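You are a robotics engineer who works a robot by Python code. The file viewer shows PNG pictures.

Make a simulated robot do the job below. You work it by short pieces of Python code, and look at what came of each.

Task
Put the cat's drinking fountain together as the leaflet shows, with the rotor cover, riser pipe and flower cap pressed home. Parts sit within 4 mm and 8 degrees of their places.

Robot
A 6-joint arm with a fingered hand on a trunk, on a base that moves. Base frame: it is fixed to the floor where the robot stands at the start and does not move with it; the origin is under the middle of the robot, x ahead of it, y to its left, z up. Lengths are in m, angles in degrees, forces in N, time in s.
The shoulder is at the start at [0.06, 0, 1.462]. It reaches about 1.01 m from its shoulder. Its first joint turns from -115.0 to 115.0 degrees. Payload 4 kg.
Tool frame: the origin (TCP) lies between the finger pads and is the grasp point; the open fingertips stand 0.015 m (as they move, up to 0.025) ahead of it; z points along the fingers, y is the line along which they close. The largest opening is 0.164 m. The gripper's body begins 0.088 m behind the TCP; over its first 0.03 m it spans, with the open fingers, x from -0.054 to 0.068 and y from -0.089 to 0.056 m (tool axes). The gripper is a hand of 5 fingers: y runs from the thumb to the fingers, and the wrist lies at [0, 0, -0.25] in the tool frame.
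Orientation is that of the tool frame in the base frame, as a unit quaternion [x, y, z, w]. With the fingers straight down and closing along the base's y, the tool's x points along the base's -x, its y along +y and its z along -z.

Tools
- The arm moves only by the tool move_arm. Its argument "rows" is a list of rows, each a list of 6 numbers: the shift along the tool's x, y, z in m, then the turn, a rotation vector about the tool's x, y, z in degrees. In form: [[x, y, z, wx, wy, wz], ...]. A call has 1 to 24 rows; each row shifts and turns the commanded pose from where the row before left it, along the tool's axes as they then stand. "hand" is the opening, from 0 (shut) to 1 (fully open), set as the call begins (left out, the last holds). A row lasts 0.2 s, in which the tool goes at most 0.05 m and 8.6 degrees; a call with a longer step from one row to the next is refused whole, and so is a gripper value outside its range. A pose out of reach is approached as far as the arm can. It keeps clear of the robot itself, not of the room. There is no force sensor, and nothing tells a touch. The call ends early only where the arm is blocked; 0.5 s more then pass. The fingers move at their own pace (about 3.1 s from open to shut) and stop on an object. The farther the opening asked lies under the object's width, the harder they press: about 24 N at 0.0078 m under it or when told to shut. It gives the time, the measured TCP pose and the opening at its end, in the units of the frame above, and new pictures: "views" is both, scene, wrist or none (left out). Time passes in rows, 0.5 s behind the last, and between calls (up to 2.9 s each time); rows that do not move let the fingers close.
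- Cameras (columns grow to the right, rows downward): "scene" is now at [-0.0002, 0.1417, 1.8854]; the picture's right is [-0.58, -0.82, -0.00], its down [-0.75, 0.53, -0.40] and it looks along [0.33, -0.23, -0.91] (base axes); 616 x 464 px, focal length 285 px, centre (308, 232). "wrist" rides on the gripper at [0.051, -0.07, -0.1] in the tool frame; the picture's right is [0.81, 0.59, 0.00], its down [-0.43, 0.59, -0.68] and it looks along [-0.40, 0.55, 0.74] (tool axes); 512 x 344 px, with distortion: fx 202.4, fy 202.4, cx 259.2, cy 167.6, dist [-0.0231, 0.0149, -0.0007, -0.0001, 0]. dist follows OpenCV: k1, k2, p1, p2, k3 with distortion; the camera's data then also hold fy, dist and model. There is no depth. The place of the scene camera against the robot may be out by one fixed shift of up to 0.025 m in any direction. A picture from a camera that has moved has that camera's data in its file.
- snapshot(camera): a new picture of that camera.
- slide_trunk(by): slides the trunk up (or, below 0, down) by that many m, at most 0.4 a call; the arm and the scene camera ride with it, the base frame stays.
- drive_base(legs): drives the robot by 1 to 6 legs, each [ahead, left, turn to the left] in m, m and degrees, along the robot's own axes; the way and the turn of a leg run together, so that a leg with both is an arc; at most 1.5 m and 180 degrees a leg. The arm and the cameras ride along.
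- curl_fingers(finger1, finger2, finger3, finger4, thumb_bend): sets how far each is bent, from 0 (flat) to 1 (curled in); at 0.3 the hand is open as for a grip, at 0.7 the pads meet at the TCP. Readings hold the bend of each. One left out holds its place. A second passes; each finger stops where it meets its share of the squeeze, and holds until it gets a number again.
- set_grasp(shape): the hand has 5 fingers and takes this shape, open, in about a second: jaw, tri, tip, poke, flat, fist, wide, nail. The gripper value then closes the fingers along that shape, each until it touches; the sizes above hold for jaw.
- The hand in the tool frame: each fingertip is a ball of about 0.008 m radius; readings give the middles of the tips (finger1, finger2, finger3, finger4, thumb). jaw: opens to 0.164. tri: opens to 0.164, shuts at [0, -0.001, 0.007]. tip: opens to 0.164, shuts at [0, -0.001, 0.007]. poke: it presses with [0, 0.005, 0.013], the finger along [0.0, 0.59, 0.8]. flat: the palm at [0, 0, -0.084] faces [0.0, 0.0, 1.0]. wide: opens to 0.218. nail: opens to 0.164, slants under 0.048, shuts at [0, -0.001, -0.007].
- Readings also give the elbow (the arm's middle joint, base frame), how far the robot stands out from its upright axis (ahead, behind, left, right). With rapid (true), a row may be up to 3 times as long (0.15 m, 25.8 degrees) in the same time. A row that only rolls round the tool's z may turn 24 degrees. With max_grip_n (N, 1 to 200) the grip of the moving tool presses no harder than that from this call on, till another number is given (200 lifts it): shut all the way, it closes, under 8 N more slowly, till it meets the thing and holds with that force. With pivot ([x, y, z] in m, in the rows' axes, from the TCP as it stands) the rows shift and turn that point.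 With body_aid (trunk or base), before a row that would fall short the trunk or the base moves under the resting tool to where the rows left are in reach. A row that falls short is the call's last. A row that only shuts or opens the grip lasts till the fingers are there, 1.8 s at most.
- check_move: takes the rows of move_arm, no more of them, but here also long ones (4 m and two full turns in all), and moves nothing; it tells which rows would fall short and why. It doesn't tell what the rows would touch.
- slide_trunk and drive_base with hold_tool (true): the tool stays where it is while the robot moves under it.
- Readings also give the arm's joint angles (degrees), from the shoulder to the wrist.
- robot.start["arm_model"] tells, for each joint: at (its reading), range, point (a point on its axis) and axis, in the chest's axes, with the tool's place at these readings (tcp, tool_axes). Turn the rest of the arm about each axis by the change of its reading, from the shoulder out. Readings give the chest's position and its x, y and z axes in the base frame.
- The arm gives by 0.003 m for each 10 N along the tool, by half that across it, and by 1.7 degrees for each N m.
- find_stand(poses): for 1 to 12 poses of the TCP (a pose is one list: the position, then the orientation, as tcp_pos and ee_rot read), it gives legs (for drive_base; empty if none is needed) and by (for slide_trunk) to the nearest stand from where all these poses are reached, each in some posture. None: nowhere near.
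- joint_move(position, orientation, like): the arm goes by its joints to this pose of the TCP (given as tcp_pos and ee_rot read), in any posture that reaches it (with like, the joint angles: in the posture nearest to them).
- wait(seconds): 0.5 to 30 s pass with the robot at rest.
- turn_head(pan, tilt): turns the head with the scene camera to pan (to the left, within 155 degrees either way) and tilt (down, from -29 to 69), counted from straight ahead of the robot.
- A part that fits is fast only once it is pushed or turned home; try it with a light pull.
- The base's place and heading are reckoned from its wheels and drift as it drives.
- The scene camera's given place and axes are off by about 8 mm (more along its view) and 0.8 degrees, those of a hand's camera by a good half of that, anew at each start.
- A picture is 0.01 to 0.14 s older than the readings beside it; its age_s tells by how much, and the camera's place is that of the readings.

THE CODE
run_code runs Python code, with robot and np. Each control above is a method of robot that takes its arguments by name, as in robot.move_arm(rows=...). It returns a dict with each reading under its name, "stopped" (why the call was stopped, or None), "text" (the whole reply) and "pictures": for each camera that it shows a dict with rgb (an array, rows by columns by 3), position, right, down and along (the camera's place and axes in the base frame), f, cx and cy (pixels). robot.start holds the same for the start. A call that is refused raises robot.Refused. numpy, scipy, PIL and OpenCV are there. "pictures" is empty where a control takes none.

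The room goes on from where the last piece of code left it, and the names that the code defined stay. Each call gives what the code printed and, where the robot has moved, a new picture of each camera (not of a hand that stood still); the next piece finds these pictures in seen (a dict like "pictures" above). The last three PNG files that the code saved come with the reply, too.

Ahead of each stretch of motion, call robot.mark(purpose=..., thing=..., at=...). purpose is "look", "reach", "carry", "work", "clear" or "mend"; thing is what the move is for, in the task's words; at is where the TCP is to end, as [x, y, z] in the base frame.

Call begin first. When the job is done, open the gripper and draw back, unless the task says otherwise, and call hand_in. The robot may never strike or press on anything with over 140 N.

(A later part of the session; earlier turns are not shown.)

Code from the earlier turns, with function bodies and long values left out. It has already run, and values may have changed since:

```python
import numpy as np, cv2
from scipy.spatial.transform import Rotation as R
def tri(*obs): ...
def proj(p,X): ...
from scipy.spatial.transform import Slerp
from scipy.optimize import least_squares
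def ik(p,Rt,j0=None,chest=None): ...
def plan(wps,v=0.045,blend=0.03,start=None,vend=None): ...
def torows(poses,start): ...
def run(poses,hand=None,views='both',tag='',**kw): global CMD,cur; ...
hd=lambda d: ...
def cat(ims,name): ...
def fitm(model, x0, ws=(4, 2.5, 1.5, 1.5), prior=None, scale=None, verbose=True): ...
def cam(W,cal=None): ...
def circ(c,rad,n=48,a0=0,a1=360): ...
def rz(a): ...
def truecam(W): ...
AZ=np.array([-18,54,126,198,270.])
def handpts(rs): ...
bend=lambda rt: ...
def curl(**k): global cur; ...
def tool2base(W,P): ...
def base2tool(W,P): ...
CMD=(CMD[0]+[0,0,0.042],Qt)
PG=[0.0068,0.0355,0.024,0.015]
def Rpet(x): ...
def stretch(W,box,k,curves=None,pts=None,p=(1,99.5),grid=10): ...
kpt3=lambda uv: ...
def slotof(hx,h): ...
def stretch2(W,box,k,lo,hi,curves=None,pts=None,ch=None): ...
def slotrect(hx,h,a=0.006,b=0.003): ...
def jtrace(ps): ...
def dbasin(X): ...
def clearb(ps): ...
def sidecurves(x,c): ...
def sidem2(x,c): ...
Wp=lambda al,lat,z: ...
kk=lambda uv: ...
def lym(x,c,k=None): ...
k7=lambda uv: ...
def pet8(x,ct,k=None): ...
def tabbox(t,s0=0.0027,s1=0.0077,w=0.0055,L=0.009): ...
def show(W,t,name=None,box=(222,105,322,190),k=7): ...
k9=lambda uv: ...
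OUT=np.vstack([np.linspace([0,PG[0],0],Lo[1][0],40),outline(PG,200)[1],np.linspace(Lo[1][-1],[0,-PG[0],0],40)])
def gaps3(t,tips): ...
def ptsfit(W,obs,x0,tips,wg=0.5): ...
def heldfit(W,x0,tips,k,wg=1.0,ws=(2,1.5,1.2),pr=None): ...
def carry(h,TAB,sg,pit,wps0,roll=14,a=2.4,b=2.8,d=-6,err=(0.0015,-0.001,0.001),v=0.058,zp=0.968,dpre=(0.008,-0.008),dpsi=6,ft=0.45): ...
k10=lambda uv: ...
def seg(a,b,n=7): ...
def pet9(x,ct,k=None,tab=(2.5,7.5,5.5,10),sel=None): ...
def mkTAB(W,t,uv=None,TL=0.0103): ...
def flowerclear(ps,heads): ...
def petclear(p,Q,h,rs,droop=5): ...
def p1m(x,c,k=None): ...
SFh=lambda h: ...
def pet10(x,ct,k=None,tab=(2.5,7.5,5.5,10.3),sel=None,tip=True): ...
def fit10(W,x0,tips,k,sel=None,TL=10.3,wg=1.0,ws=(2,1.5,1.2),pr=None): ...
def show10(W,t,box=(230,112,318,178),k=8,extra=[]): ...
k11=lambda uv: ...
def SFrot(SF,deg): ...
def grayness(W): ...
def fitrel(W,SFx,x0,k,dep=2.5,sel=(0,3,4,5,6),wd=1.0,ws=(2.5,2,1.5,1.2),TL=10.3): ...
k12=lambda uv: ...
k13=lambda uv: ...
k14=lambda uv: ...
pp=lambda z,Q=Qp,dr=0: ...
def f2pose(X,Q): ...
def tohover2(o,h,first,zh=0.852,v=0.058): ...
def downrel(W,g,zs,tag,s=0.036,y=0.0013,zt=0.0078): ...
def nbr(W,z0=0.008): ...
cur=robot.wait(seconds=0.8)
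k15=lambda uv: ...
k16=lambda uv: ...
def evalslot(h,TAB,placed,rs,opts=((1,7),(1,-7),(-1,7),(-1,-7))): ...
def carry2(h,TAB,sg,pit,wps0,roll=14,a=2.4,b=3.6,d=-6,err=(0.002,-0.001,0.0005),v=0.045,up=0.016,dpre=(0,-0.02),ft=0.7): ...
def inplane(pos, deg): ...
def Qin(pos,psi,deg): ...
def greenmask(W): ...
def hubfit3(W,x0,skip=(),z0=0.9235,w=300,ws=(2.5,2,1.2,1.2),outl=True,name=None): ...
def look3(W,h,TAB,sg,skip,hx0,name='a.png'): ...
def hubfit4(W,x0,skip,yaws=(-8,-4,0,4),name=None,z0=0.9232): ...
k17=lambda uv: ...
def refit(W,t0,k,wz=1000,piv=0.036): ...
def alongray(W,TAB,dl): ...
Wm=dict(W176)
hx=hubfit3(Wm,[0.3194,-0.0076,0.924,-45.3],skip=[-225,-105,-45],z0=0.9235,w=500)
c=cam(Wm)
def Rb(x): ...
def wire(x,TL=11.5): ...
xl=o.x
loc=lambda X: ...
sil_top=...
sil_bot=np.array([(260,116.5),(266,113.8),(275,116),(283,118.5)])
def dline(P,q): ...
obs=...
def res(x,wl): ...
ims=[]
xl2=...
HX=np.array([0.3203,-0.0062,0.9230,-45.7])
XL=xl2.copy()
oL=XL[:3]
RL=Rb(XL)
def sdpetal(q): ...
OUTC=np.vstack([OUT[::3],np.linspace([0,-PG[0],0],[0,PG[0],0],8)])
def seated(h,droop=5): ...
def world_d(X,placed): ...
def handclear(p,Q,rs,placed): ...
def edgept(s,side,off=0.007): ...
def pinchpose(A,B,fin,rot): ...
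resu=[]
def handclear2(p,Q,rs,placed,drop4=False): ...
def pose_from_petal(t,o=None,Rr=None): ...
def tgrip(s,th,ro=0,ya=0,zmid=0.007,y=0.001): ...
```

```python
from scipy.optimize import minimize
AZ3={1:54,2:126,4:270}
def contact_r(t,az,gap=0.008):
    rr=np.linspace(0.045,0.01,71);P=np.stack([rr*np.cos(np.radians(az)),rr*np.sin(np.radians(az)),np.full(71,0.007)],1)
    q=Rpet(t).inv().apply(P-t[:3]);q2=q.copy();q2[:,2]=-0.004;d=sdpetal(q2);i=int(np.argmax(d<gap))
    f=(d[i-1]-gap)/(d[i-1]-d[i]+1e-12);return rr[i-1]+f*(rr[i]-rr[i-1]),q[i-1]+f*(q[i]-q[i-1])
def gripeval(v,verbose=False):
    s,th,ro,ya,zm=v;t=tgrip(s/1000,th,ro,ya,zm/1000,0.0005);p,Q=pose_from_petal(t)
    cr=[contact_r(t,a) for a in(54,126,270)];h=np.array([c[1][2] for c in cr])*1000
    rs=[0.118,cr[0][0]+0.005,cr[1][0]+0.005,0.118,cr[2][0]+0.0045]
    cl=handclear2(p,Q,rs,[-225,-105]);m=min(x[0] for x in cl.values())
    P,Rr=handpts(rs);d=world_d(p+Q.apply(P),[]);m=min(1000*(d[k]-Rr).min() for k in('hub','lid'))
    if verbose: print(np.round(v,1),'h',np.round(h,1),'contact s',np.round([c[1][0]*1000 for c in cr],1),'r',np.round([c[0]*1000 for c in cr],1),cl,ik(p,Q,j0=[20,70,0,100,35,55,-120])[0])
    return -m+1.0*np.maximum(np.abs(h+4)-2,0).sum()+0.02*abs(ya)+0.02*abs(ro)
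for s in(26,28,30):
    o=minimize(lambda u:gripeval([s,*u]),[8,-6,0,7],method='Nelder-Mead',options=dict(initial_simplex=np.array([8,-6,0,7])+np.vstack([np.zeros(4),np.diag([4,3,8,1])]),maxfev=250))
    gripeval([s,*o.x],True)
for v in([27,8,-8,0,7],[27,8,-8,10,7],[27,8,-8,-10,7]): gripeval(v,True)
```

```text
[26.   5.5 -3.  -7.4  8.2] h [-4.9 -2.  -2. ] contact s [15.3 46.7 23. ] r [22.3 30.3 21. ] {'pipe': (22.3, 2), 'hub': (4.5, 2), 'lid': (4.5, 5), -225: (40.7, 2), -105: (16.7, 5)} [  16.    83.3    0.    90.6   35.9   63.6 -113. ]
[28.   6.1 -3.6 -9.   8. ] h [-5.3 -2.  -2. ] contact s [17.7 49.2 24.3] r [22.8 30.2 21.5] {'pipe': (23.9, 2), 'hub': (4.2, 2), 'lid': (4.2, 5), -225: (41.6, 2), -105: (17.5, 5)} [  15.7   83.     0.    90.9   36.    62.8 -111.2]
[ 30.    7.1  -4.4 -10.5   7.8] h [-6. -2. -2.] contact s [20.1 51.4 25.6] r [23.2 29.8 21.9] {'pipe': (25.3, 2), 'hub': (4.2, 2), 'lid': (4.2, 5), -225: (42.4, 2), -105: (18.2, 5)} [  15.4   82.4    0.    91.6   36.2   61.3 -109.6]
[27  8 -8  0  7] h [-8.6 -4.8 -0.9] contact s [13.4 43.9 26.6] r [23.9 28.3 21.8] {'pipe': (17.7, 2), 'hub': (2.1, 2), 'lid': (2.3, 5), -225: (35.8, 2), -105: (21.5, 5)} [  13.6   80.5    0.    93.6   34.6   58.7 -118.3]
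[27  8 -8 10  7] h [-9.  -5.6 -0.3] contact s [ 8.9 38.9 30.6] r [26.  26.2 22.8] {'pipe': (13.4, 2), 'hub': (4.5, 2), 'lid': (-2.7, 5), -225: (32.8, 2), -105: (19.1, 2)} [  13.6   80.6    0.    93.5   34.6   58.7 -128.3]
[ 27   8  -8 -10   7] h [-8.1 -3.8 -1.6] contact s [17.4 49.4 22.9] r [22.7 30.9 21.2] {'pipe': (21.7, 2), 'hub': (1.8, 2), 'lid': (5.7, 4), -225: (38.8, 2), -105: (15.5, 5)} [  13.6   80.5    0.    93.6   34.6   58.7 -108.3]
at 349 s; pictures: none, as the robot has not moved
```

```python
vG=[27,5,-3,-5,7.9];gripeval(vG,True)
tG=tgrip(vG[0]/1000,*vG[1:4],vG[4]/1000,0.0005);pG,QG=pose_from_petal(tG)
RSG=[0.118,0.029,0.035,0.118,0.026]
E0=np.array([0.0018,-0.0008,0.0005])
pre=pG-QG.apply([0,0,0.03])
p,Q=CMD;sl=Slerp([0,1],R.concatenate([Q,QG]))
wps=[(p+[0.003,-0.002,0.014],sl(0.06)),(0.5*(p+pre)+[0.008,-0.004,0.016],sl(0.5)),(pre-E0,QG)]
ps=plan(wps,v=0.04,blend=0.02,vend=0.012)
def tclear(p,Q,rs):
    P,Rr=handpts(rs);return round(1000*float((sdpetal(RL.inv().apply(p+Q.apply(P)-oL))-Rr).min()),1)
print(len(ps),jtrace(ps),pre)
for p_,Q_ in [CMD]+ps+[(pG-QG.apply([0,0,d]),QG) for d in(0.02,0.01,0)]: print({k:v[0] for k,v in handclear2(p_+E0*0,Q_,RSG,[-225,-105]).items()},tclear(p_,Q_,RSG))
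print(robot.check_move(rows=torows(ps+[(pG,QG)],CMD))['text'])
```

```text
[27.   5.  -3.  -5.   7.9] h [-5.1 -2.6 -2.1] contact s [15.2 46.2 24.9] r [22.9 29.4 21.4] {'pipe': (22.0, 2), 'hub': (4.3, 2), 'lid': (2.1, 5), -225: (40.4, 2), -105: (19.2, 5)} [  15.9   83.7    0.    89.9   35.6   64.3 -115.1]
10 [[132, -57, -15, -7], [128, -93, -17, 24], [123, -115, -22, 44], [118, -128, -30, 54], [112, -136, -38, 59], [106, -140, -45, 62], [100, -143, -53, 64], [94, -146, -60, 65], [91, -146, -64, 66], [89, -147, -67, 66]] [ 0.373  -0.0568  0.9299]
{'pipe': 20.2, 'hub': 10.4, 'lid': 33.0, -225: 39.4, -105: 17.9} 7.9
{'pipe': 26.6, 'hub': 22.4, 'lid': 41.8, -225: 47.5, -105: 23.3} 16.6
{'pipe': 32.1, 'hub': 28.8, 'lid': 43.3, -225: 53.5, -105: 27.4} 21.8
{'pipe': 36.3, 'hub': 31.9, 'lid': 41.4, -225: 57.9, -105: 29.8} 24.4
{'pipe': 40.8, 'hub': 35.3, 'lid': 39.6, -225: 62.4, -105: 32.3} 27.4
{'pipe': 43.0, 'hub': 36.5, 'lid': 36.4, -225: 64.9, -105: 32.8} 28.3
{'pipe': 42.3, 'hub': 34.3, 'lid': 30.9, -225: 64.3, -105: 30.8} 25.9
{'pipe': 42.0, 'hub': 32.3, 'lid': 25.2, -225: 64.1, -105: 29.3} 23.6
{'pipe': 42.0, 'hub': 30.6, 'lid': 19.9, -225: 64.2, -105: 28.0} 21.8
{'pipe': 42.2, 'hub': 29.7, 'lid': 16.6, -225: 64.3, -105: 27.4} 20.8
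{'pipe': 42.4, 'hub': 29.2, 'lid': 14.7, -225: 64.4, -105: 27.2} 20.2
{'pipe': 36.1, 'hub': 21.9, 'lid': 10.3, -225: 57.3, -105: 23.7} 13.6
{'pipe': 28.7, 'hub': 13.2, 'lid': 5.3, -225: 48.5, -105: 20.5} 7.2
{'pipe': 21.9, 'hub': 5.0, 'lid': 2.0, -225: 40.2, -105: 19.2} 4.5
every row is in reach
fingertips at the last pose, as now bent (base frame): [[0.271, -0.061, 0.988], [0.357, -0.011, 0.933], [0.375, -0.018, 0.908], [0.398, -0.057, 0.835], [0.349, -0.042, 0.906]]
at 349 s; pictures: scene, wrist
```

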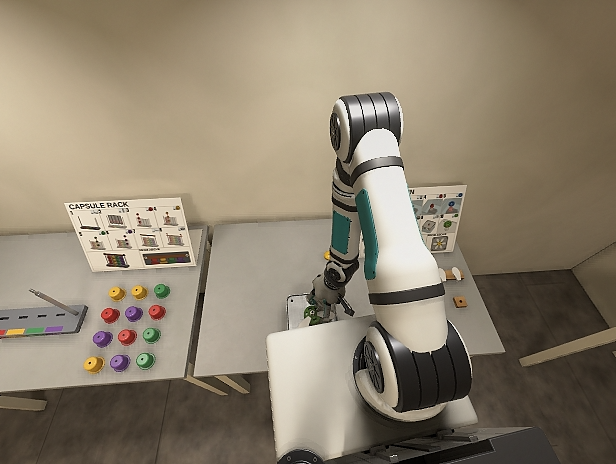

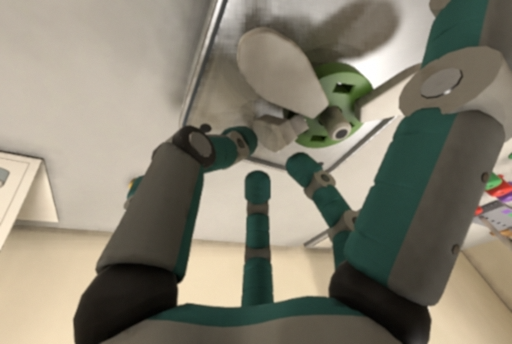

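```python
def fclear(p,Q,rs,f):
    P,Rr=handpts(rs);idx=np.arange(len(P));fi=np.where(idx<135,idx//27,5);X=p+Q.apply(P);d=world_d(X,[])['lid']-Rr
    return round(1000*float(np.minimum(d,X[:,2]-0.803-Rr)[fi==f].min()),1)
allp=ps+[(pG-QG.apply([0,0,d]),QG) for d in(0.02,0.01,0)]
for r4 in(0.1,0.11,0.118): print(r4,[fclear(p_,Q_,[0.118,0.029,0.035,r4,0.026],3) for p_,Q_ in allp])
print([fclear(p_,Q_,RSG,5) for p_,Q_ in allp])
print(pG+QG.apply([-0.112,-0.036,-0.0104]))
```

```text
0.1 [44.0, 40.2, 34.9, 31.6, 28.7, 24.0, 18.5, 13.1, 9.7, 7.7, 3.9, -1.8, -7.5]
0.11 [51.7, 47.8, 42.7, 39.8, 36.8, 32.5, 26.8, 21.2, 17.8, 15.7, 11.8, 6.2, 0.5]
0.118 [59.4, 55.3, 50.1, 47.2, 44.1, 39.6, 34.4, 28.8, 25.3, 23.2, 19.3, 13.6, 8.0]
[133.6, 130.9, 122.8, 113.9, 103.3, 89.7, 76.1, 64.7, 58.4, 54.8, 48.8, 41.2, 33.7]
[ 0.4171 -0.0769  0.8209]
at 349 s; pictures: none, as the robot has not moved
```

```python
robot.mark(purpose='mend',thing='petal 3',at=ps[-1][0].tolist())
curl(finger2=bend(0.028),finger3=bend(0.034),finger4=0.0,thumb_bend=bend(0.026))
run(ps,views='wrist',tag='petal3 standoff')
W177=cur['pictures']['wrist'];print(cur['bend'],np.round(np.array(cur['fingertips'])*1000,1).tolist())
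c7=cam(W177)
stretch(W177,(215,60,345,190),7,curves=[proj(c7,P) for P in wire(XL)]).save('a.png')
```

```text
t 350.7 bend [0.0, 0.6, 0.59, 0.2, 0.61] tips r [117.8  27.8  29.4 103.3  25.6] z [-10.4   6.9   6.4   1.1   6.1]
t 353.6 tcp [ 0.3728 -0.0577  0.929 ] err mm [ 1.6 -1.7 -0.4] rot err [0.3 0.  0.2] w 0.0984 j [17.4, 81.9, 0.0, 88.5, -146.8, -67.1, 66.5] chest z 1.4389 stopped None
[0.0, 0.6, 0.57, 0.03, 0.61] [[112.1, -36.1, -10.4], [16.4, 22.4, 6.9], [-20.3, 27.9, 7.1], [-111.0, -35.3, -8.8], [0.5, -25.6, 6.1]]
at 354 s; pictures: scene, wrist, a.png
```

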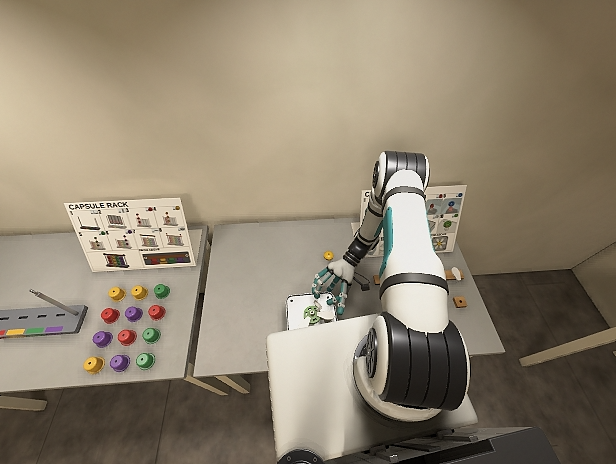

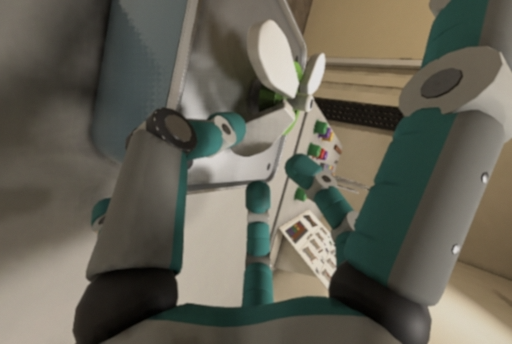

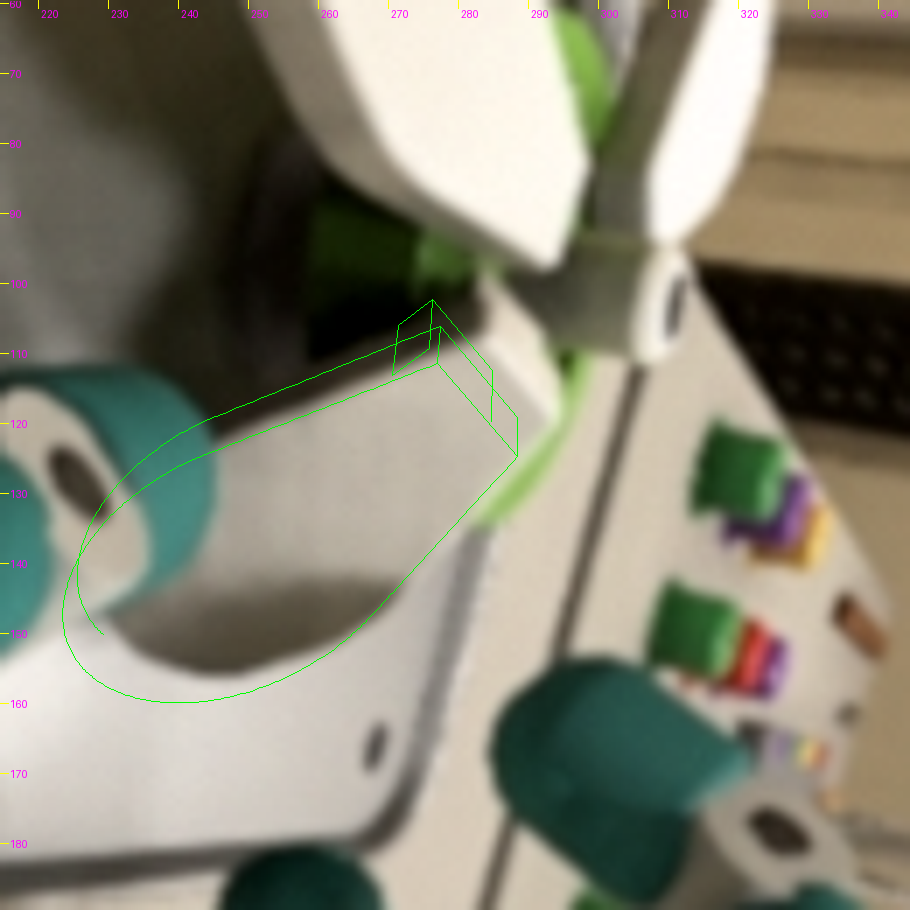

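```python
c6=cam(Wm)
obs7=[((0,-6.8,0),(283.5,107.5)),((0,6.8,0),(293,120.5)),((0,6.8,-8),(295,115))]
top7=np.array([(248,122.3),(262,116.8),(275,111.5),(230,149.5),(236,154),(246,156.2),(256,154),(266,149),(272,143),(281,133.5),(288,126)])
bot7=np.array([(248,117.3),(256,114)])
def res2(y):
    x=y[:6];off=y[6:9]
    r=[proj(c6,x[:3]+off+Rb(x).apply(np.array(P)/1000))[0]-uv for P,uv in obs]+[proj(c7,x[:3]+Rb(x).apply(np.array(P)/1000))[0]-uv for P,uv in obs7]
    T=x[:3]+Rb(x).apply(OUT);V=x[:3]+Rb(x).apply(OUT-[0,0,0.008])
    Ut,Ub,Ut7,Ub7=proj(c6,T+off),proj(c6,V+off),proj(c7,T),proj(c7,V)
    return np.r_[np.concatenate(r),[dline(Ut,q) for q in sil_top],[dline(Ub,q) for q in sil_bot],[dline(Ut7,q) for q in top7],[dline(Ub7,q) for q in bot7],off*700]
o=least_squares(res2,np.r_[XL,0,0,0],x_scale=[1e-3]*3+[1]*3+[1e-3]*3,loss='soft_l1');x=o.x[:6];print(np.round(o.x,4),np.round(o.fun,1))
V=x[:3]+Rb(x).apply(OUT-[0,0,0.008]);print('lowest z',V[:,2].min())
for P in((0,0,0),(0,0,-8),(2.5,0,-19.5),(7.5,-5.5,-19.5),(7.5,5.5,-19.5),(7.5,0,-8),(35,0,-4),(59.5,0,-8)): print(P,loc(x[:3]+Rb(x).apply(np.array(P)/1000)),end=' ')
XL2=x
cat([stretch(W177,(220,85,310,170),8,curves=[proj(c7,P) for P in wire(x)]+[proj(c7,circ([HX[0],HX[1],0.941],0.0055,30)),proj(c7,circ(HX[:3],0.0295,60))]),stretch2(Wm,(240,104,316,160),8,50,170,curves=[proj(c6,P+o.x[6:]) for P in wire(x)])],'a.png')
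print('\nshift in petal frame',np.round(RL.inv().apply(x[:3]-oL)*1e3,1),np.round((RL.inv()*Rb(x)).as_rotvec(degrees=True),1))
```

```text
[ 0.3348 -0.0313  0.9346  5.2149 48.5755 49.6135  0.0029 -0.004  -0.0011] [-0.9  1.   0.3  0.1 -0.  -0.1  0.8  0.7  0.2 -1.3 -0.1 -0.4 -0.8  0.2
  0.8  0.4 -1.6  0.4  0.3  0.4  0.4  0.2  0.3  0.1  0.2  0.2  0.2  0.7
  0.1  0.1  0.5  0.7  0.8  0.7  0.1  0.6  0.   0.2  0.2  0.9  0.8  0.8
  0.6  0.6  2.  -2.8 -0.8]
lowest z 0.8850541663478952
(0, 0, 0) [28.  -7.6 12.5] (0, 0, -8) [20.8 -6.8  9.1] (2.5, 0, -19.5) [11.6 -4.4  2.3] (7.5, -5.5, -19.5) [14.4 -6.5 -4.2] (7.5, 5.5, -19.5) [12.8  2.9  1.3] (7.5, 0, -8) [24.  -2.9  3.5] (35, 0, -4) [ 39.   10.8 -15.4] (59.5, 0, -8) [ 45.6  23.8 -35.5] 
shift in petal frame [-3.7  1.6 -3.5] [-0.9  0.2  0. ]
at 354 s; pictures: a.png
```

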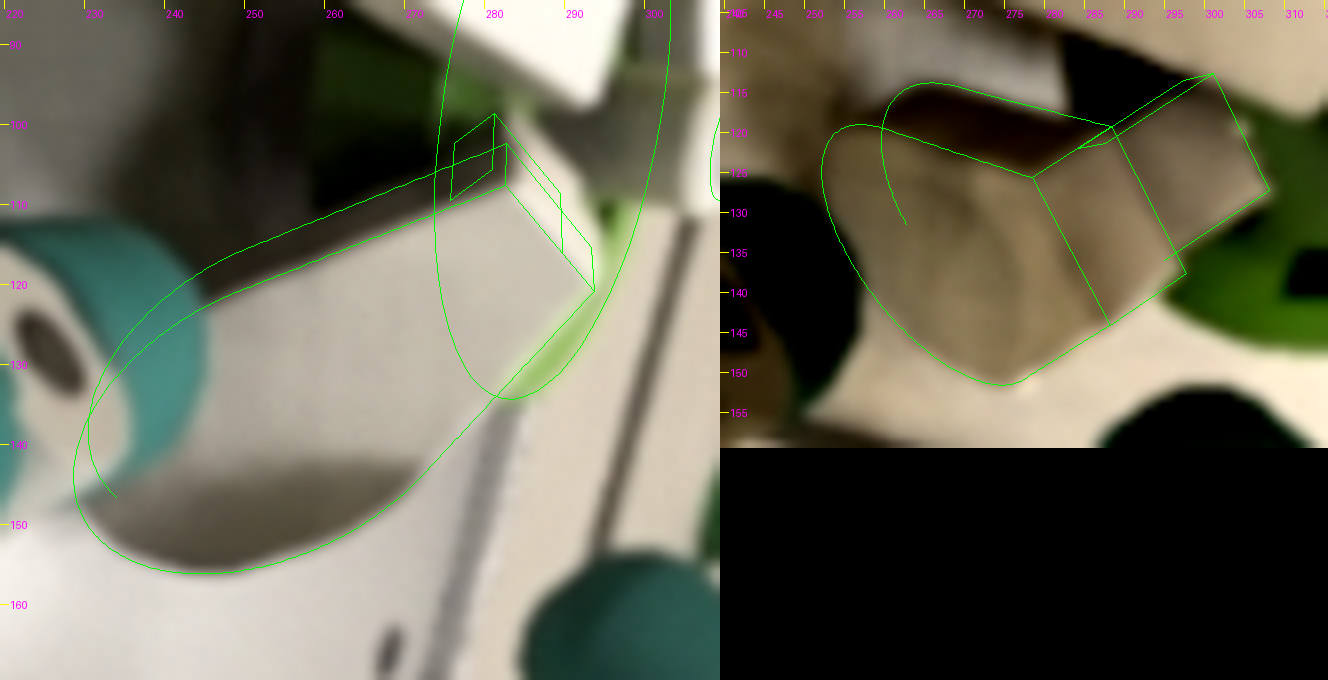

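```python
th_=np.radians(np.arange(-90,0,1.0));RIM=HX[:3]+np.stack([0.0295*np.cos(th_),0.0295*np.sin(th_),0*th_],1)
def res3(y,w6,wo):
    x=y[:6];r=res2(y).copy();r[:25]*=w6;r[-3:]*=wo/700
    V=x[:3]+Rb(x).apply(OUT-[0,0,0.008]);rim=sdpetal(Rb(x).inv().apply(RIM-x[:3])).min()
    return np.r_[r,rim*1200,(V[:,2].min()-0.887)*600]
ims=[]
for w6,wo in((1,1200),(0.02,1200)):
    o=least_squares(res3,np.r_[XL+[-0.001,0,0.003,0,0,0],0,0,0],args=(w6,wo),x_scale=[1e-3]*3+[1]*3+[1e-3]*3,loss='soft_l1');x=o.x[:6];print(np.round(o.x,4),np.round(o.fun,1))
    for P in((0,0,0),(2.5,0,-19.5),(7.5,-5.5,-19.5),(7.5,5.5,-19.5),(35,0,-4),(59.5,0,-8)): print(P,loc(x[:3]+Rb(x).apply(np.array(P)/1000)),end=' ')
    print('\nshift in petal frame',np.round(RL.inv().apply(x[:3]+Rb(x).apply([0.027,0,0])-oL-RL.apply([0.027,0,0]))*1e3,1),np.round((RL.inv()*Rb(x)).as_rotvec(degrees=True),1))
    ims.append(stretch(W177,(220,85,310,170),7,curves=[proj(c7,P) for P in wire(x)]))
    if w6==1: XL3=x
    else: XL4=x
cat(ims,'a.png')
stretch(W177,(240,55,330,140),12,curves=[proj(c7,circ([HX[0],HX[1],0.941],0.0055,30)),proj(c7,circ(HX[:3],0.0295,60))]+[proj(c7,seated(h)[0]+seated(h)[1].apply(OUT)) for h in(-105,-225)]).save('b.png')
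```

```text
[ 0.3352 -0.0352  0.9363  6.6314 48.9741 50.0957  0.0013 -0.0016 -0.0006] [-1.5  1.2  0.2  0.6 -0.4 -0.2  0.9  0.9  0.3 -1.7  0.4 -0.7 -0.9  0.1
  1.1  0.5 -1.2  0.2  0.4  0.3  0.8  0.5  0.3  0.4  0.5  0.2  0.4  0.6
  0.2  0.3  0.6  1.   1.   0.8  0.8  1.1  0.4  0.5  0.5  1.1  1.   1.
  1.   1.1  1.6 -1.9 -0.7 -0.2 -0.3]
(0, 0, 0) [ 31.1 -10.1  14.3] (2.5, 0, -19.5) [14.5 -7.2  4.2] (7.5, -5.5, -19.5) [17.4 -9.3 -2.4] (7.5, 5.5, -19.5) [15.6  0.1  3.2] (35, 0, -4) [ 41.5   8.5 -13.8] (59.5, 0, -8) [ 47.6  21.5 -34. ] 
shift in petal frame [-5.   0.1 -0.3] [-1.5  1.2  0.3]
[ 0.3356 -0.0361  0.9362  9.5955 48.9428 46.9967  0.0003 -0.0006 -0.0001] [-0.   0.   0.  -0.  -0.  -0.   0.  -0.  -0.  -0.1  0.  -0.1 -0.   0.
  0.   0.  -0.  -0.   0.   0.   0.1  0.1  0.   0.   0.   0.6  0.9  1.2
  0.1  0.5  1.1  0.3  0.   0.1  0.7  0.8  0.3  0.2  0.2  0.5  0.5  0.5
  0.8  0.9  0.3 -0.7 -0.1  0.2 -0.4]
(0, 0, 0) [ 32.1 -10.4  14.1] (2.5, 0, -19.5) [15.6 -9.2  3.5] (7.5, -5.5, -19.5) [ 18.8 -11.1  -2.9] (7.5, 5.5, -19.5) [16.  -1.9  2.4] (35, 0, -4) [ 41.5   8.5 -14.1] (59.5, 0, -8) [ 47.   21.8 -34.3] 
shift in petal frame [-4.6  0.2 -0.2] [-6.8  2.6  1.6]
at 354 s; pictures: a.png, b.png
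```

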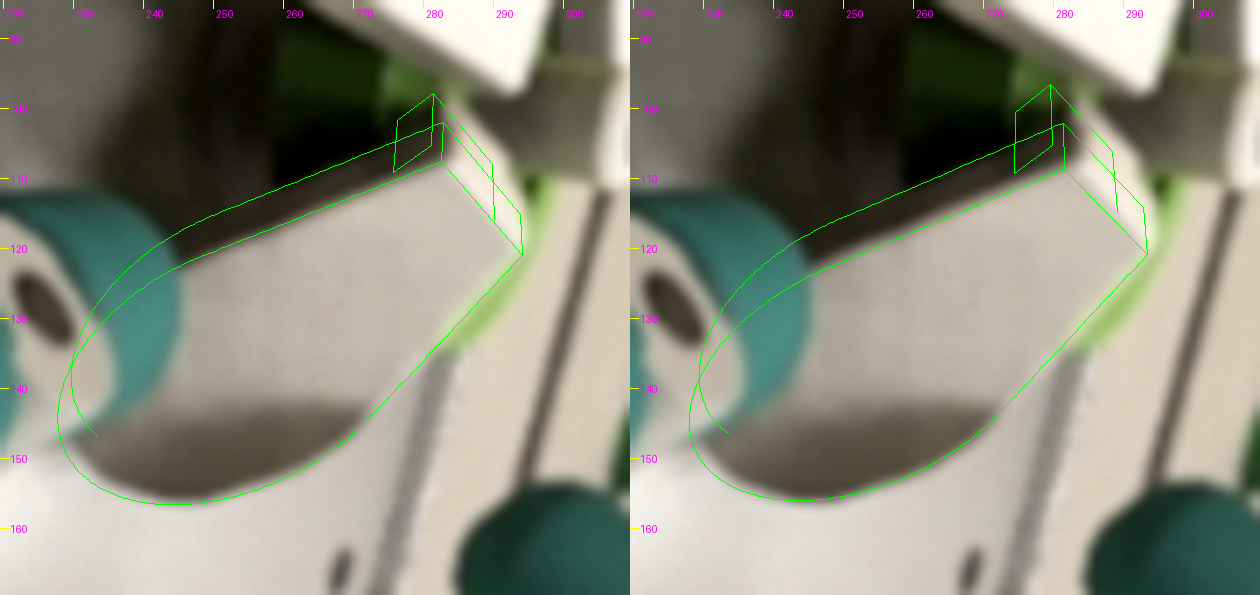

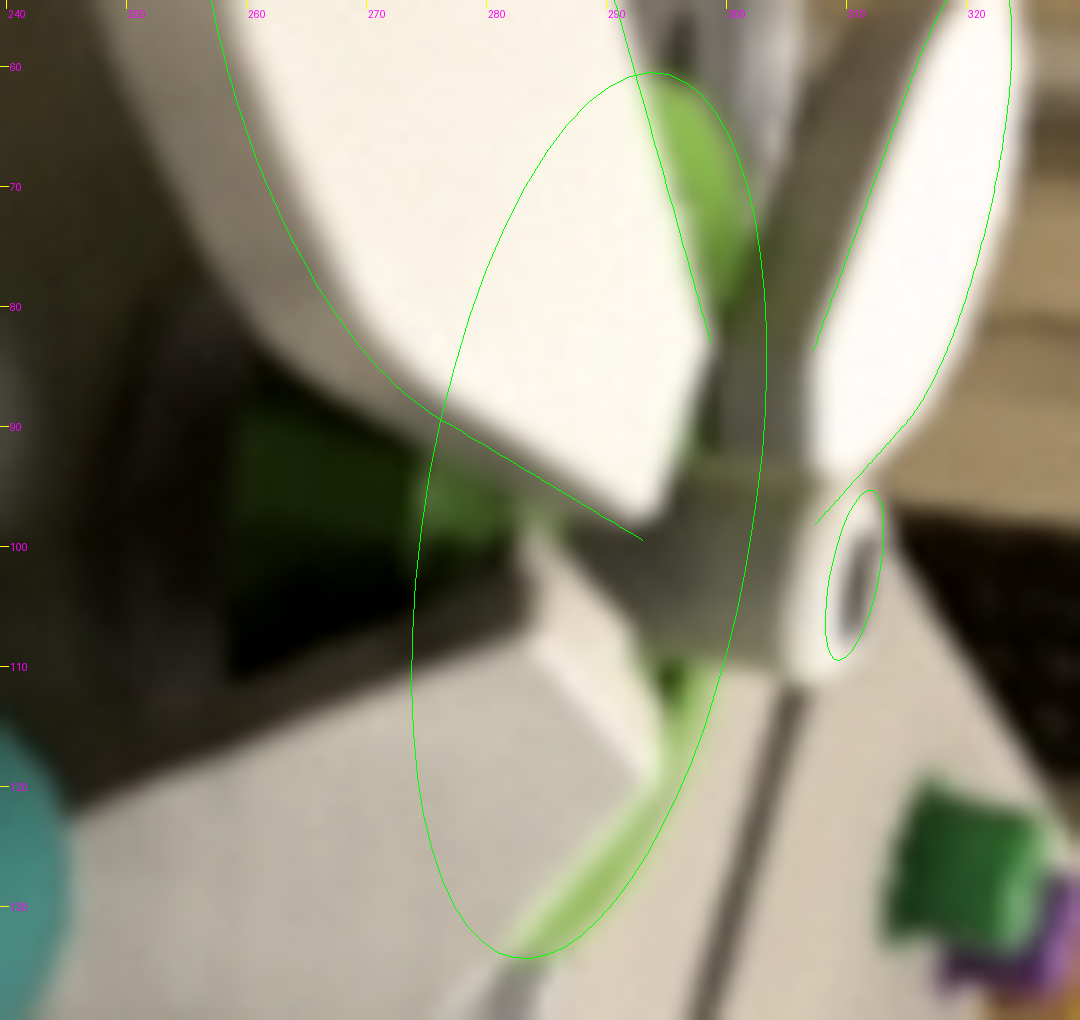

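```python
oL=XL3[:3].copy();RL=Rb(XL3)
for v in([27,5,-3,-5,7.9],[29,3,-2,-3,7.8],[31,3,-2,-3,7.8],[31,3,0,0,7.5],[33,3,-2,-4,7.8]): gripeval(v,True)
```

```text
[27.   5.  -3.  -5.   7.9] h [-5.1 -2.6 -2.1] contact s [15.2 46.2 24.9] r [22.9 29.4 21.4] {'pipe': (18.3, 2), 'hub': (6.1, 2), 'lid': (4.9, 4), -225: (37.4, 2), -105: (14.6, 5)} [  15.1   83.1    0.    90.1   34.3   64.8 -114.4]
[29.   3.  -2.  -3.   7.8] h [-4.6 -3.  -2.5] contact s [16.1 46.8 27.7] r [23.7 28.4 21.9] {'pipe': (19.3, 2), 'hub': (6.2, 2), 'lid': (1.7, 5), -225: (38.4, 2), -105: (17.9, 5)} [  15.3   85.     0.    87.4   33.8   67.8 -115.9]
[31.   3.  -2.  -3.   7.8] h [-4.6 -3.  -2.5] contact s [17.8 48.4 29.7] r [24.2 27.8 22.2] {'pipe': (20.5, 2), 'hub': (5.7, 2), 'lid': (0.2, 5), -225: (39.2, 2), -105: (19.9, 5)} [  15.2   85.3    0.    86.9   33.8   67.9 -115.8]
[31.   3.   0.   0.   7.5] h [-4.3 -2.7 -3.5] contact s [16.5 47.  31. ] r [24.7 27.2 22.2] {'pipe': (19.7, 2), 'hub': (6.4, 2), 'lid': (-3.0, 5), -225: (38.8, 2), -105: (21.5, 5)} [  16.1   85.9    0.    86.6   34.9   68.7 -119.8]
[33.   3.  -2.  -4.   7.8] h [-4.6 -3.  -2.5] contact s [19.9 50.5 31.3] r [24.7 27.3 22.4] {'pipe': (22.0, 2), 'hub': (5.2, 2), 'lid': (-0.7, 5), -225: (40.3, 2), -105: (21.4, 5)} [  15.1   85.6    0.    86.4   33.9   68.1 -114.7]
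at 354 s; pictures: none, as the robot has not moved
```

```python
vG=[29,4.8,-3,-4.7,7.8];gripeval(vG,True)
tG=tgrip(vG[0]/1000,*vG[1:4],vG[4]/1000,0.0008)
def toolframe(W):
    o=tool2base(W,np.zeros(3));M=np.stack([tool2base(W,0.01*e)-o for e in np.eye(3)],1)/0.01;return o,R.from_matrix(M)
def relcmd(W,pT,QT):
    o,Qc=toolframe(W);p,Q=CMD;return p+Q.apply(Qc.inv().apply(pT-o)),Q*(Qc.inv()*QT)
pG,QG=pose_from_petal(tG)
ps=[relcmd(W177,pG-QG.apply([0,0,d]),QG) for d in(0.02,0.01,0.003,0)]
print(np.round(torows(ps,CMD),4))
robot.mark(purpose='mend',thing='petal 3',at=ps[-1][0].tolist())
run(ps,views='wrist',tag='petal3 regrasp')
W178=cur['pictures']['wrist'];print(np.round(np.array(cur['fingertips'])*1000,1).tolist())
c8=cam(W178);o_,Qc=toolframe(W178);tn=np.r_[Qc.inv().apply(oL-o_),tG[3:]];print(np.round(tG*[1e3,1e3,1e3,1,1,1],1),np.round(tn*[1e3,1e3,1e3,1,1,1],1))
cat([show(W178,tG,box=(210,100,320,195),k=6),show(W178,tn,box=(210,100,320,195),k=6)],'a.png')
```

```text
[29.   4.8 -3.  -4.7  7.8] h [-5.2 -2.7 -2.2] contact s [16.8 47.7 27. ] r [23.4 28.8 21.9] {'pipe': (19.3, 2), 'hub': (5.4, 2), 'lid': (3.7, 5), -225: (38.1, 2), -105: (16.8, 5)} [  15.    83.5    0.    89.4   34.2   65.2 -114.5]
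[[ 0.001  -0.0007  0.0079  1.5215  0.9391 -0.6387]
 [-0.     -0.      0.01    0.      0.      0.    ]
 [-0.     -0.      0.007   0.      0.      0.    ]
 [ 0.      0.      0.003   0.      0.      0.    ]]
t 354.8 tcp [ 0.3581 -0.0401  0.9155] err mm [ 2.6 -2.6 -0. ] rot err [ 0. -0.  0.] w 0.0984 j [15.0, 83.5, 0.0, 89.4, -145.6, -64.9, 65.5] chest z 1.4389 stopped None
[[112.1, -36.1, -10.4], [16.4, 22.4, 6.9], [-20.3, 27.9, 7.1], [-112.9, -37.4, -12.2], [0.5, -25.6, 6.1]]
[28.4 -1.9  1.4 -4.7  4.8 -3. ] [28.5 -1.8  2.7 -4.7  4.8 -3. ]
at 355 s; pictures: scene, wrist, a.png
```

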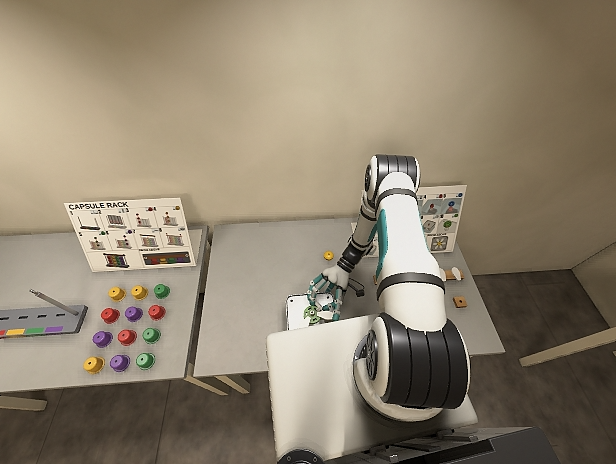

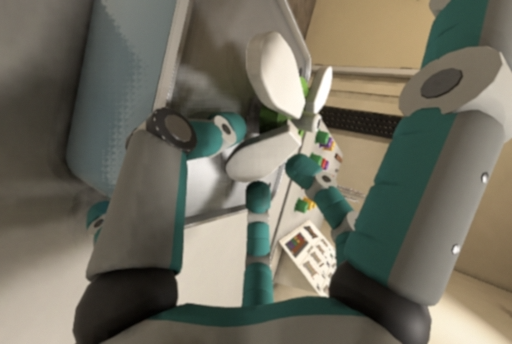

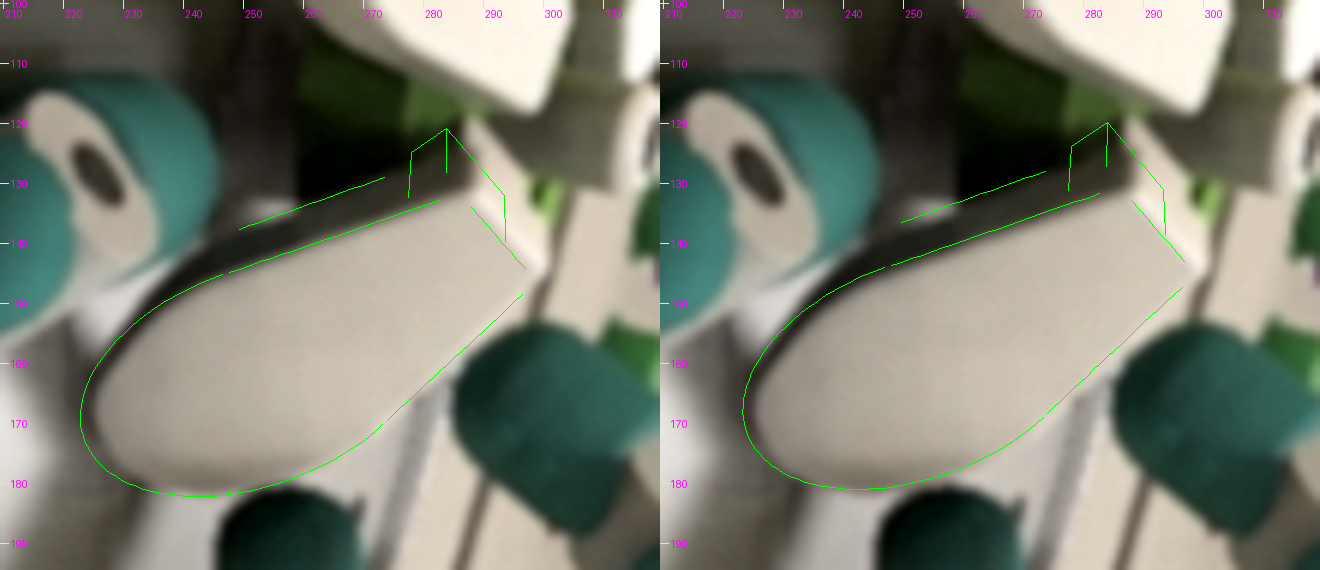

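```python
ct=truecam(W178);tips=cur['fingertips']
k18=lambda uv:~((uv[:,0]>246)&(uv[:,0]<264)&(uv[:,1]>176))
for wz in(10,700):
    t=fitm(lambda x:pet8(x,ct,k18)[:4],tn+[0.001,0,0,0,0,0],ws=(2.5,1.5,1.2),prior=lambda x:np.array([(x[2]-tn[2])*wz,(x[4]-tn[4])*1.0,(x[5]-tn[5])*0.5]),verbose=False)
    print(np.round(t*[1e3,1e3,1e3,1,1,1],1),np.round(gaps3(t,tips),1).tolist())
cs=cam(W177)
for a,b in(((283.5,107.5),(288.3,130.7)),((293,120.5),(299.3,145.5))):
    X,e=tri((c7,*a),(c8,*b));print(np.round(base2tool(W178,X)*1e3,1),e)
show(W178,t,'a.png',box=(210,100,320,195),k=9)
```

```text
[29.1 -0.8  2.3 -5.3  5.7 -5.8] [[10.1, 11.4, 13.5], [-5.3, -2.0, 1.5]]
[29.  -0.5  2.7 -5.1  5.4 -5.7] [[9.9, 11.3, 13.8], [-4.9, -1.8, 1.9]]
[29.4 -9.5  0.2] [0.0003, 0.0003]
[30.6 -0.3 -5.2] [0.0004, 0.0004]
at 355 s; pictures: a.png
```

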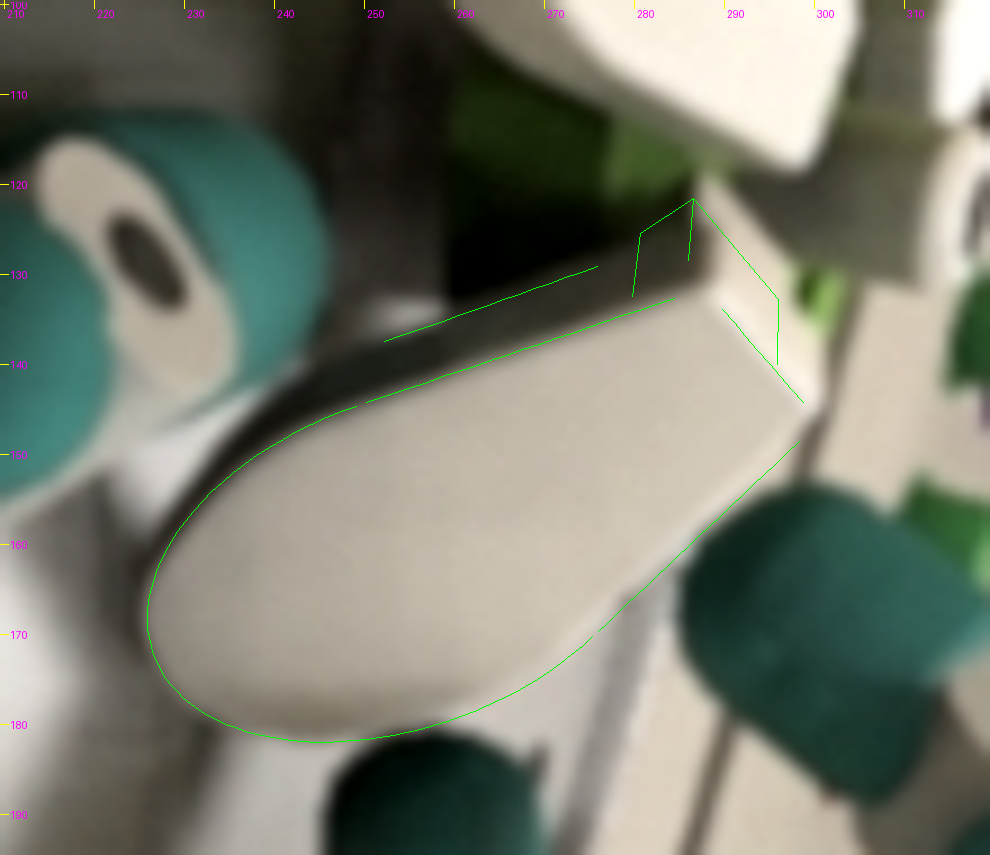

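```python
p,Q=CMD
ps=[(p+Q.apply([0,0.0011,0.0021]),Q*R.from_euler('x',-1.5,degrees=True))]
run(ps,views='wrist',tag='petal3 trim',max_grip_n=9)
W179=cur['pictures']['wrist'];ct=truecam(W179)
t1=fitm(lambda x:pet8(x,ct,k18)[:4],t+[0,-0.001,-0.002,0,0,1.5],ws=(2.5,1.5,1.2),prior=lambda x:np.array([(x[2]-0.0004)*300,(x[4]-5.3)*1.0,(x[5]+3)*0.5]),verbose=False)
print(np.round(t1*[1e3,1e3,1e3,1,1,1],1),np.round(gaps3(t1,cur['fingertips']),1).tolist())
show(W179,t1,'a.png',box=(210,100,320,195),k=8)
```

```text
t 355.4 tcp [ 0.3562 -0.0363  0.9143] err mm [ 1.2 -1.  -0.6] rot err [ 0.  -0.3  0.1] w 0.0984 j [15.4, 83.9, 0.0, 89.4, -144.5, -65.1, 64.5] chest z 1.4389 stopped None
[28.7 -1.4  0.2 -5.5  5.5 -3.6] [[10.8, 11.9, 13.0], [-6.6, -3.4, -1.7]]
at 355 s; pictures: scene, wrist, a.png
```

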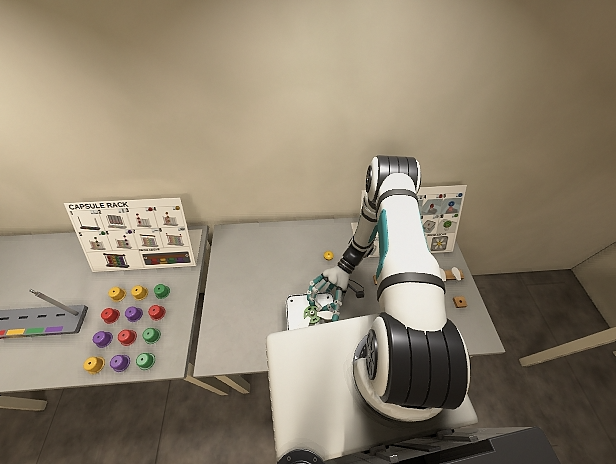

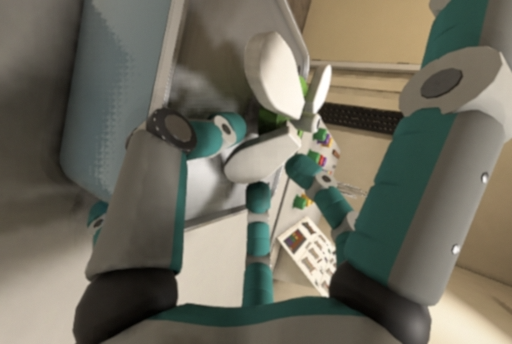

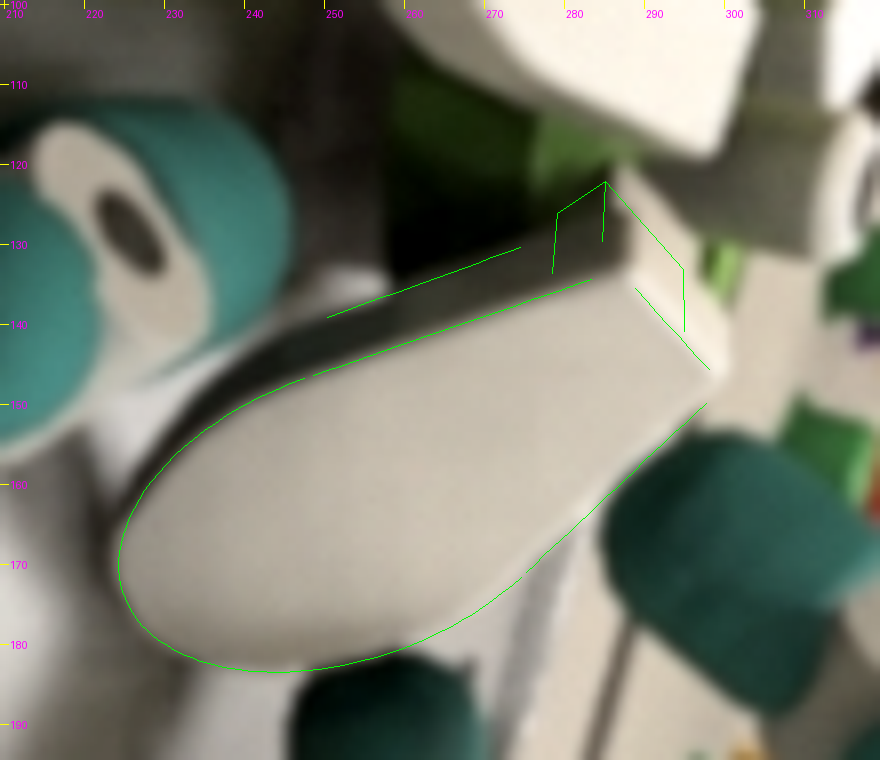

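```python
curl(finger2=bend(0.018),finger3=bend(0.023),thumb_bend=bend(0.0155))
cur=robot.wait(seconds=0.6);tips=cur['fingertips'];print(cur['time'],cur['bend'],np.round(np.array(tips)[[1,2,4]]*1000,1).tolist())
W180=robot.snapshot(camera='wrist')['pictures']['wrist'];ct=truecam(W180)
k19=lambda uv:~(((uv[:,0]<257)&(uv[:,1]<166)))
t2=heldfit(W180,t1,tips,k19,wg=0.5,ws=(3,2,1.2),pr=lambda x:[(x[2]-t1[2])*300,(x[4]-t1[4])*0.3])
cat([show(W179,t1,box=(210,100,320,195),k=6),show(W180,t2,box=(210,100,320,195),k=6)],'a.png')
```

```text
t 356.7 bend [0.0, 0.61, 0.6, 0.09, 0.66] tips r [117.8  25.1  28.6 115.3  17.2] z [-10.4   9.4   7.5  -9.9   6.9]
357.3 [0.0, 0.6, 0.59, 0.09, 0.66] [[12.7, 21.0, 8.8], [-16.3, 23.2, 7.5], [0.2, -16.4, 7.1]]
[30.2 -1.3  0.2 -3.3  5.2 -6.1] [[7.9, 7.8, 2.9], [-9.1, -5.2, -2.4]]
at 357 s; pictures: scene, wrist, a.png
```

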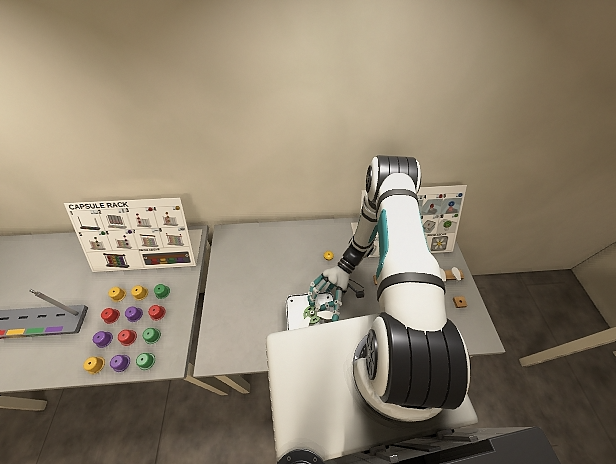

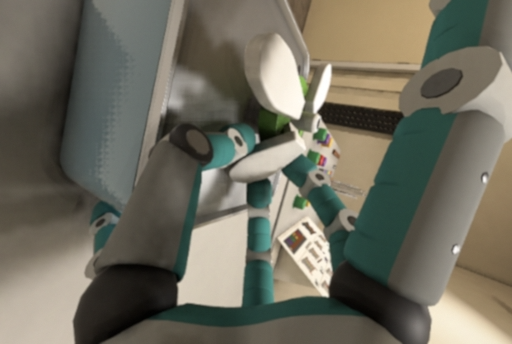

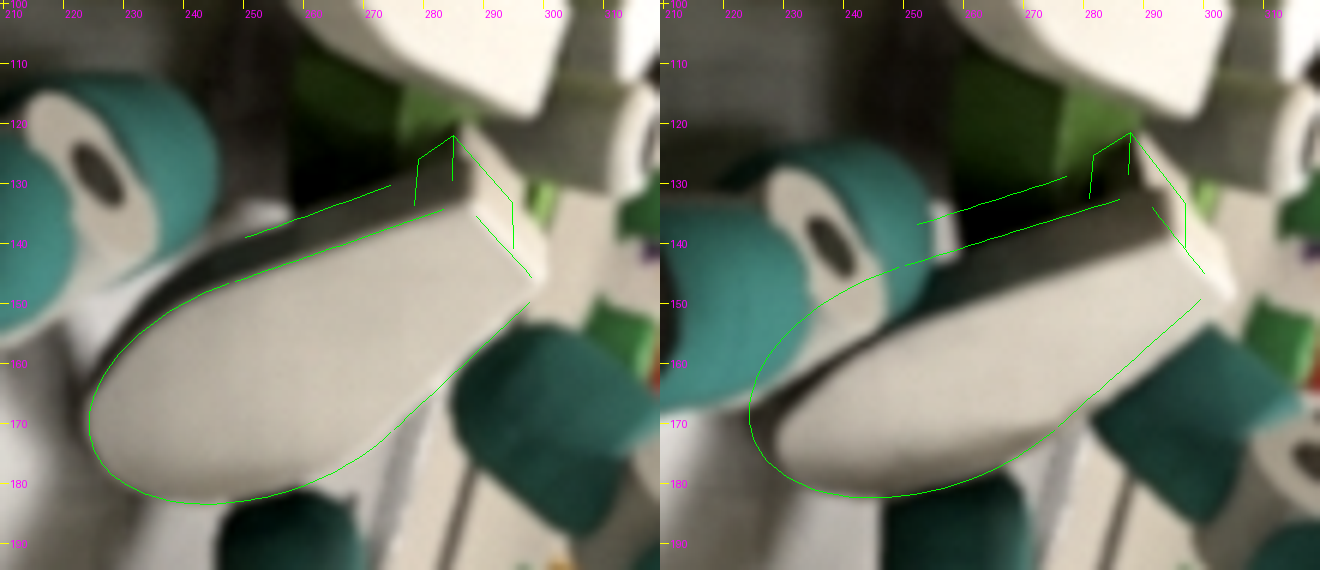

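```python
stretch(W180,(222,110,316,190),11).save('b.png')
def silfit(W,x0,obs,top,bot,tips,wg=0.3,pr=None):
    ct=truecam(W)
    def res(x):
        Rr=Rpet(x);r=[proj(ct,x[:3]+Rr.apply(np.array(P)/1000))[0]-uv for P,uv in obs]
        Ut=proj(ct,x[:3]+Rr.apply(OUT));Ub=proj(ct,x[:3]+Rr.apply(OUT-[0,0,0.008]));g=gaps3(x,tips)[0]
        return np.r_[np.concatenate(r),[dline(Ut,q) for q in top],[dline(Ub,q) for q in bot],wg*(g-g.mean()),pr(x) if pr else []]
    o=least_squares(res,x0,x_scale=[1e-3]*3+[1]*3,loss='soft_l1');print(np.round(o.x*[1e3,1e3,1e3,1,1,1],1),np.round(gaps3(o.x,tips),1).tolist(),np.round(o.fun,1));return o.x
ob=[((0,-6.8,0),(293.5,138.7)),((0,6.8,0),(304,149.5)),((0,-6.8,-8),(292,129.5))]
top=np.array([(280,143),(262,149.5),(248,154.5),(236,162),(229,172),(233,179),(245,181.5),(262,178.5),(277,170),(292,158)]);bot=np.array([(260,141.5),(275,135.5)])
t2=silfit(W180,t1+[0,0.003,0,0,0,20],ob,top,bot,tips)
t2b=silfit(W180,t1+[0,0.003,0,0,0,20],ob,top,bot,tips,wg=2)
cat([show(W180,t2,box=(215,105,320,195),k=6),show(W180,t2b,box=(215,105,320,195),k=6)],'a.png')
```

```text
[29.3  5.2  3.5 -4.   4.9 11.3] [[3.6, 3.5, 8.0], [-0.8, 3.0, -5.8]] [ 0.   0.   0.3 -0.3 -0.5  0.   0.3  0.   0.1  0.1  0.1  0.3  0.1  0.5
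  0.3  0.6  0.7  0.1 -0.4 -0.5  0.9]
[30.4  3.   0.2 -5.1  6.4 12.8] [[5.6, 4.6, 5.4], [-2.6, 1.8, -8.4]] [ 0.2  0.2  1.1 -0.4 -0.3 -0.4  0.5  0.2  0.2  0.3  0.8  0.5  0.4  0.8
  0.2  0.8  1.   0.4  0.8 -1.2  0.4]
at 357 s; pictures: b.png, a.png
```

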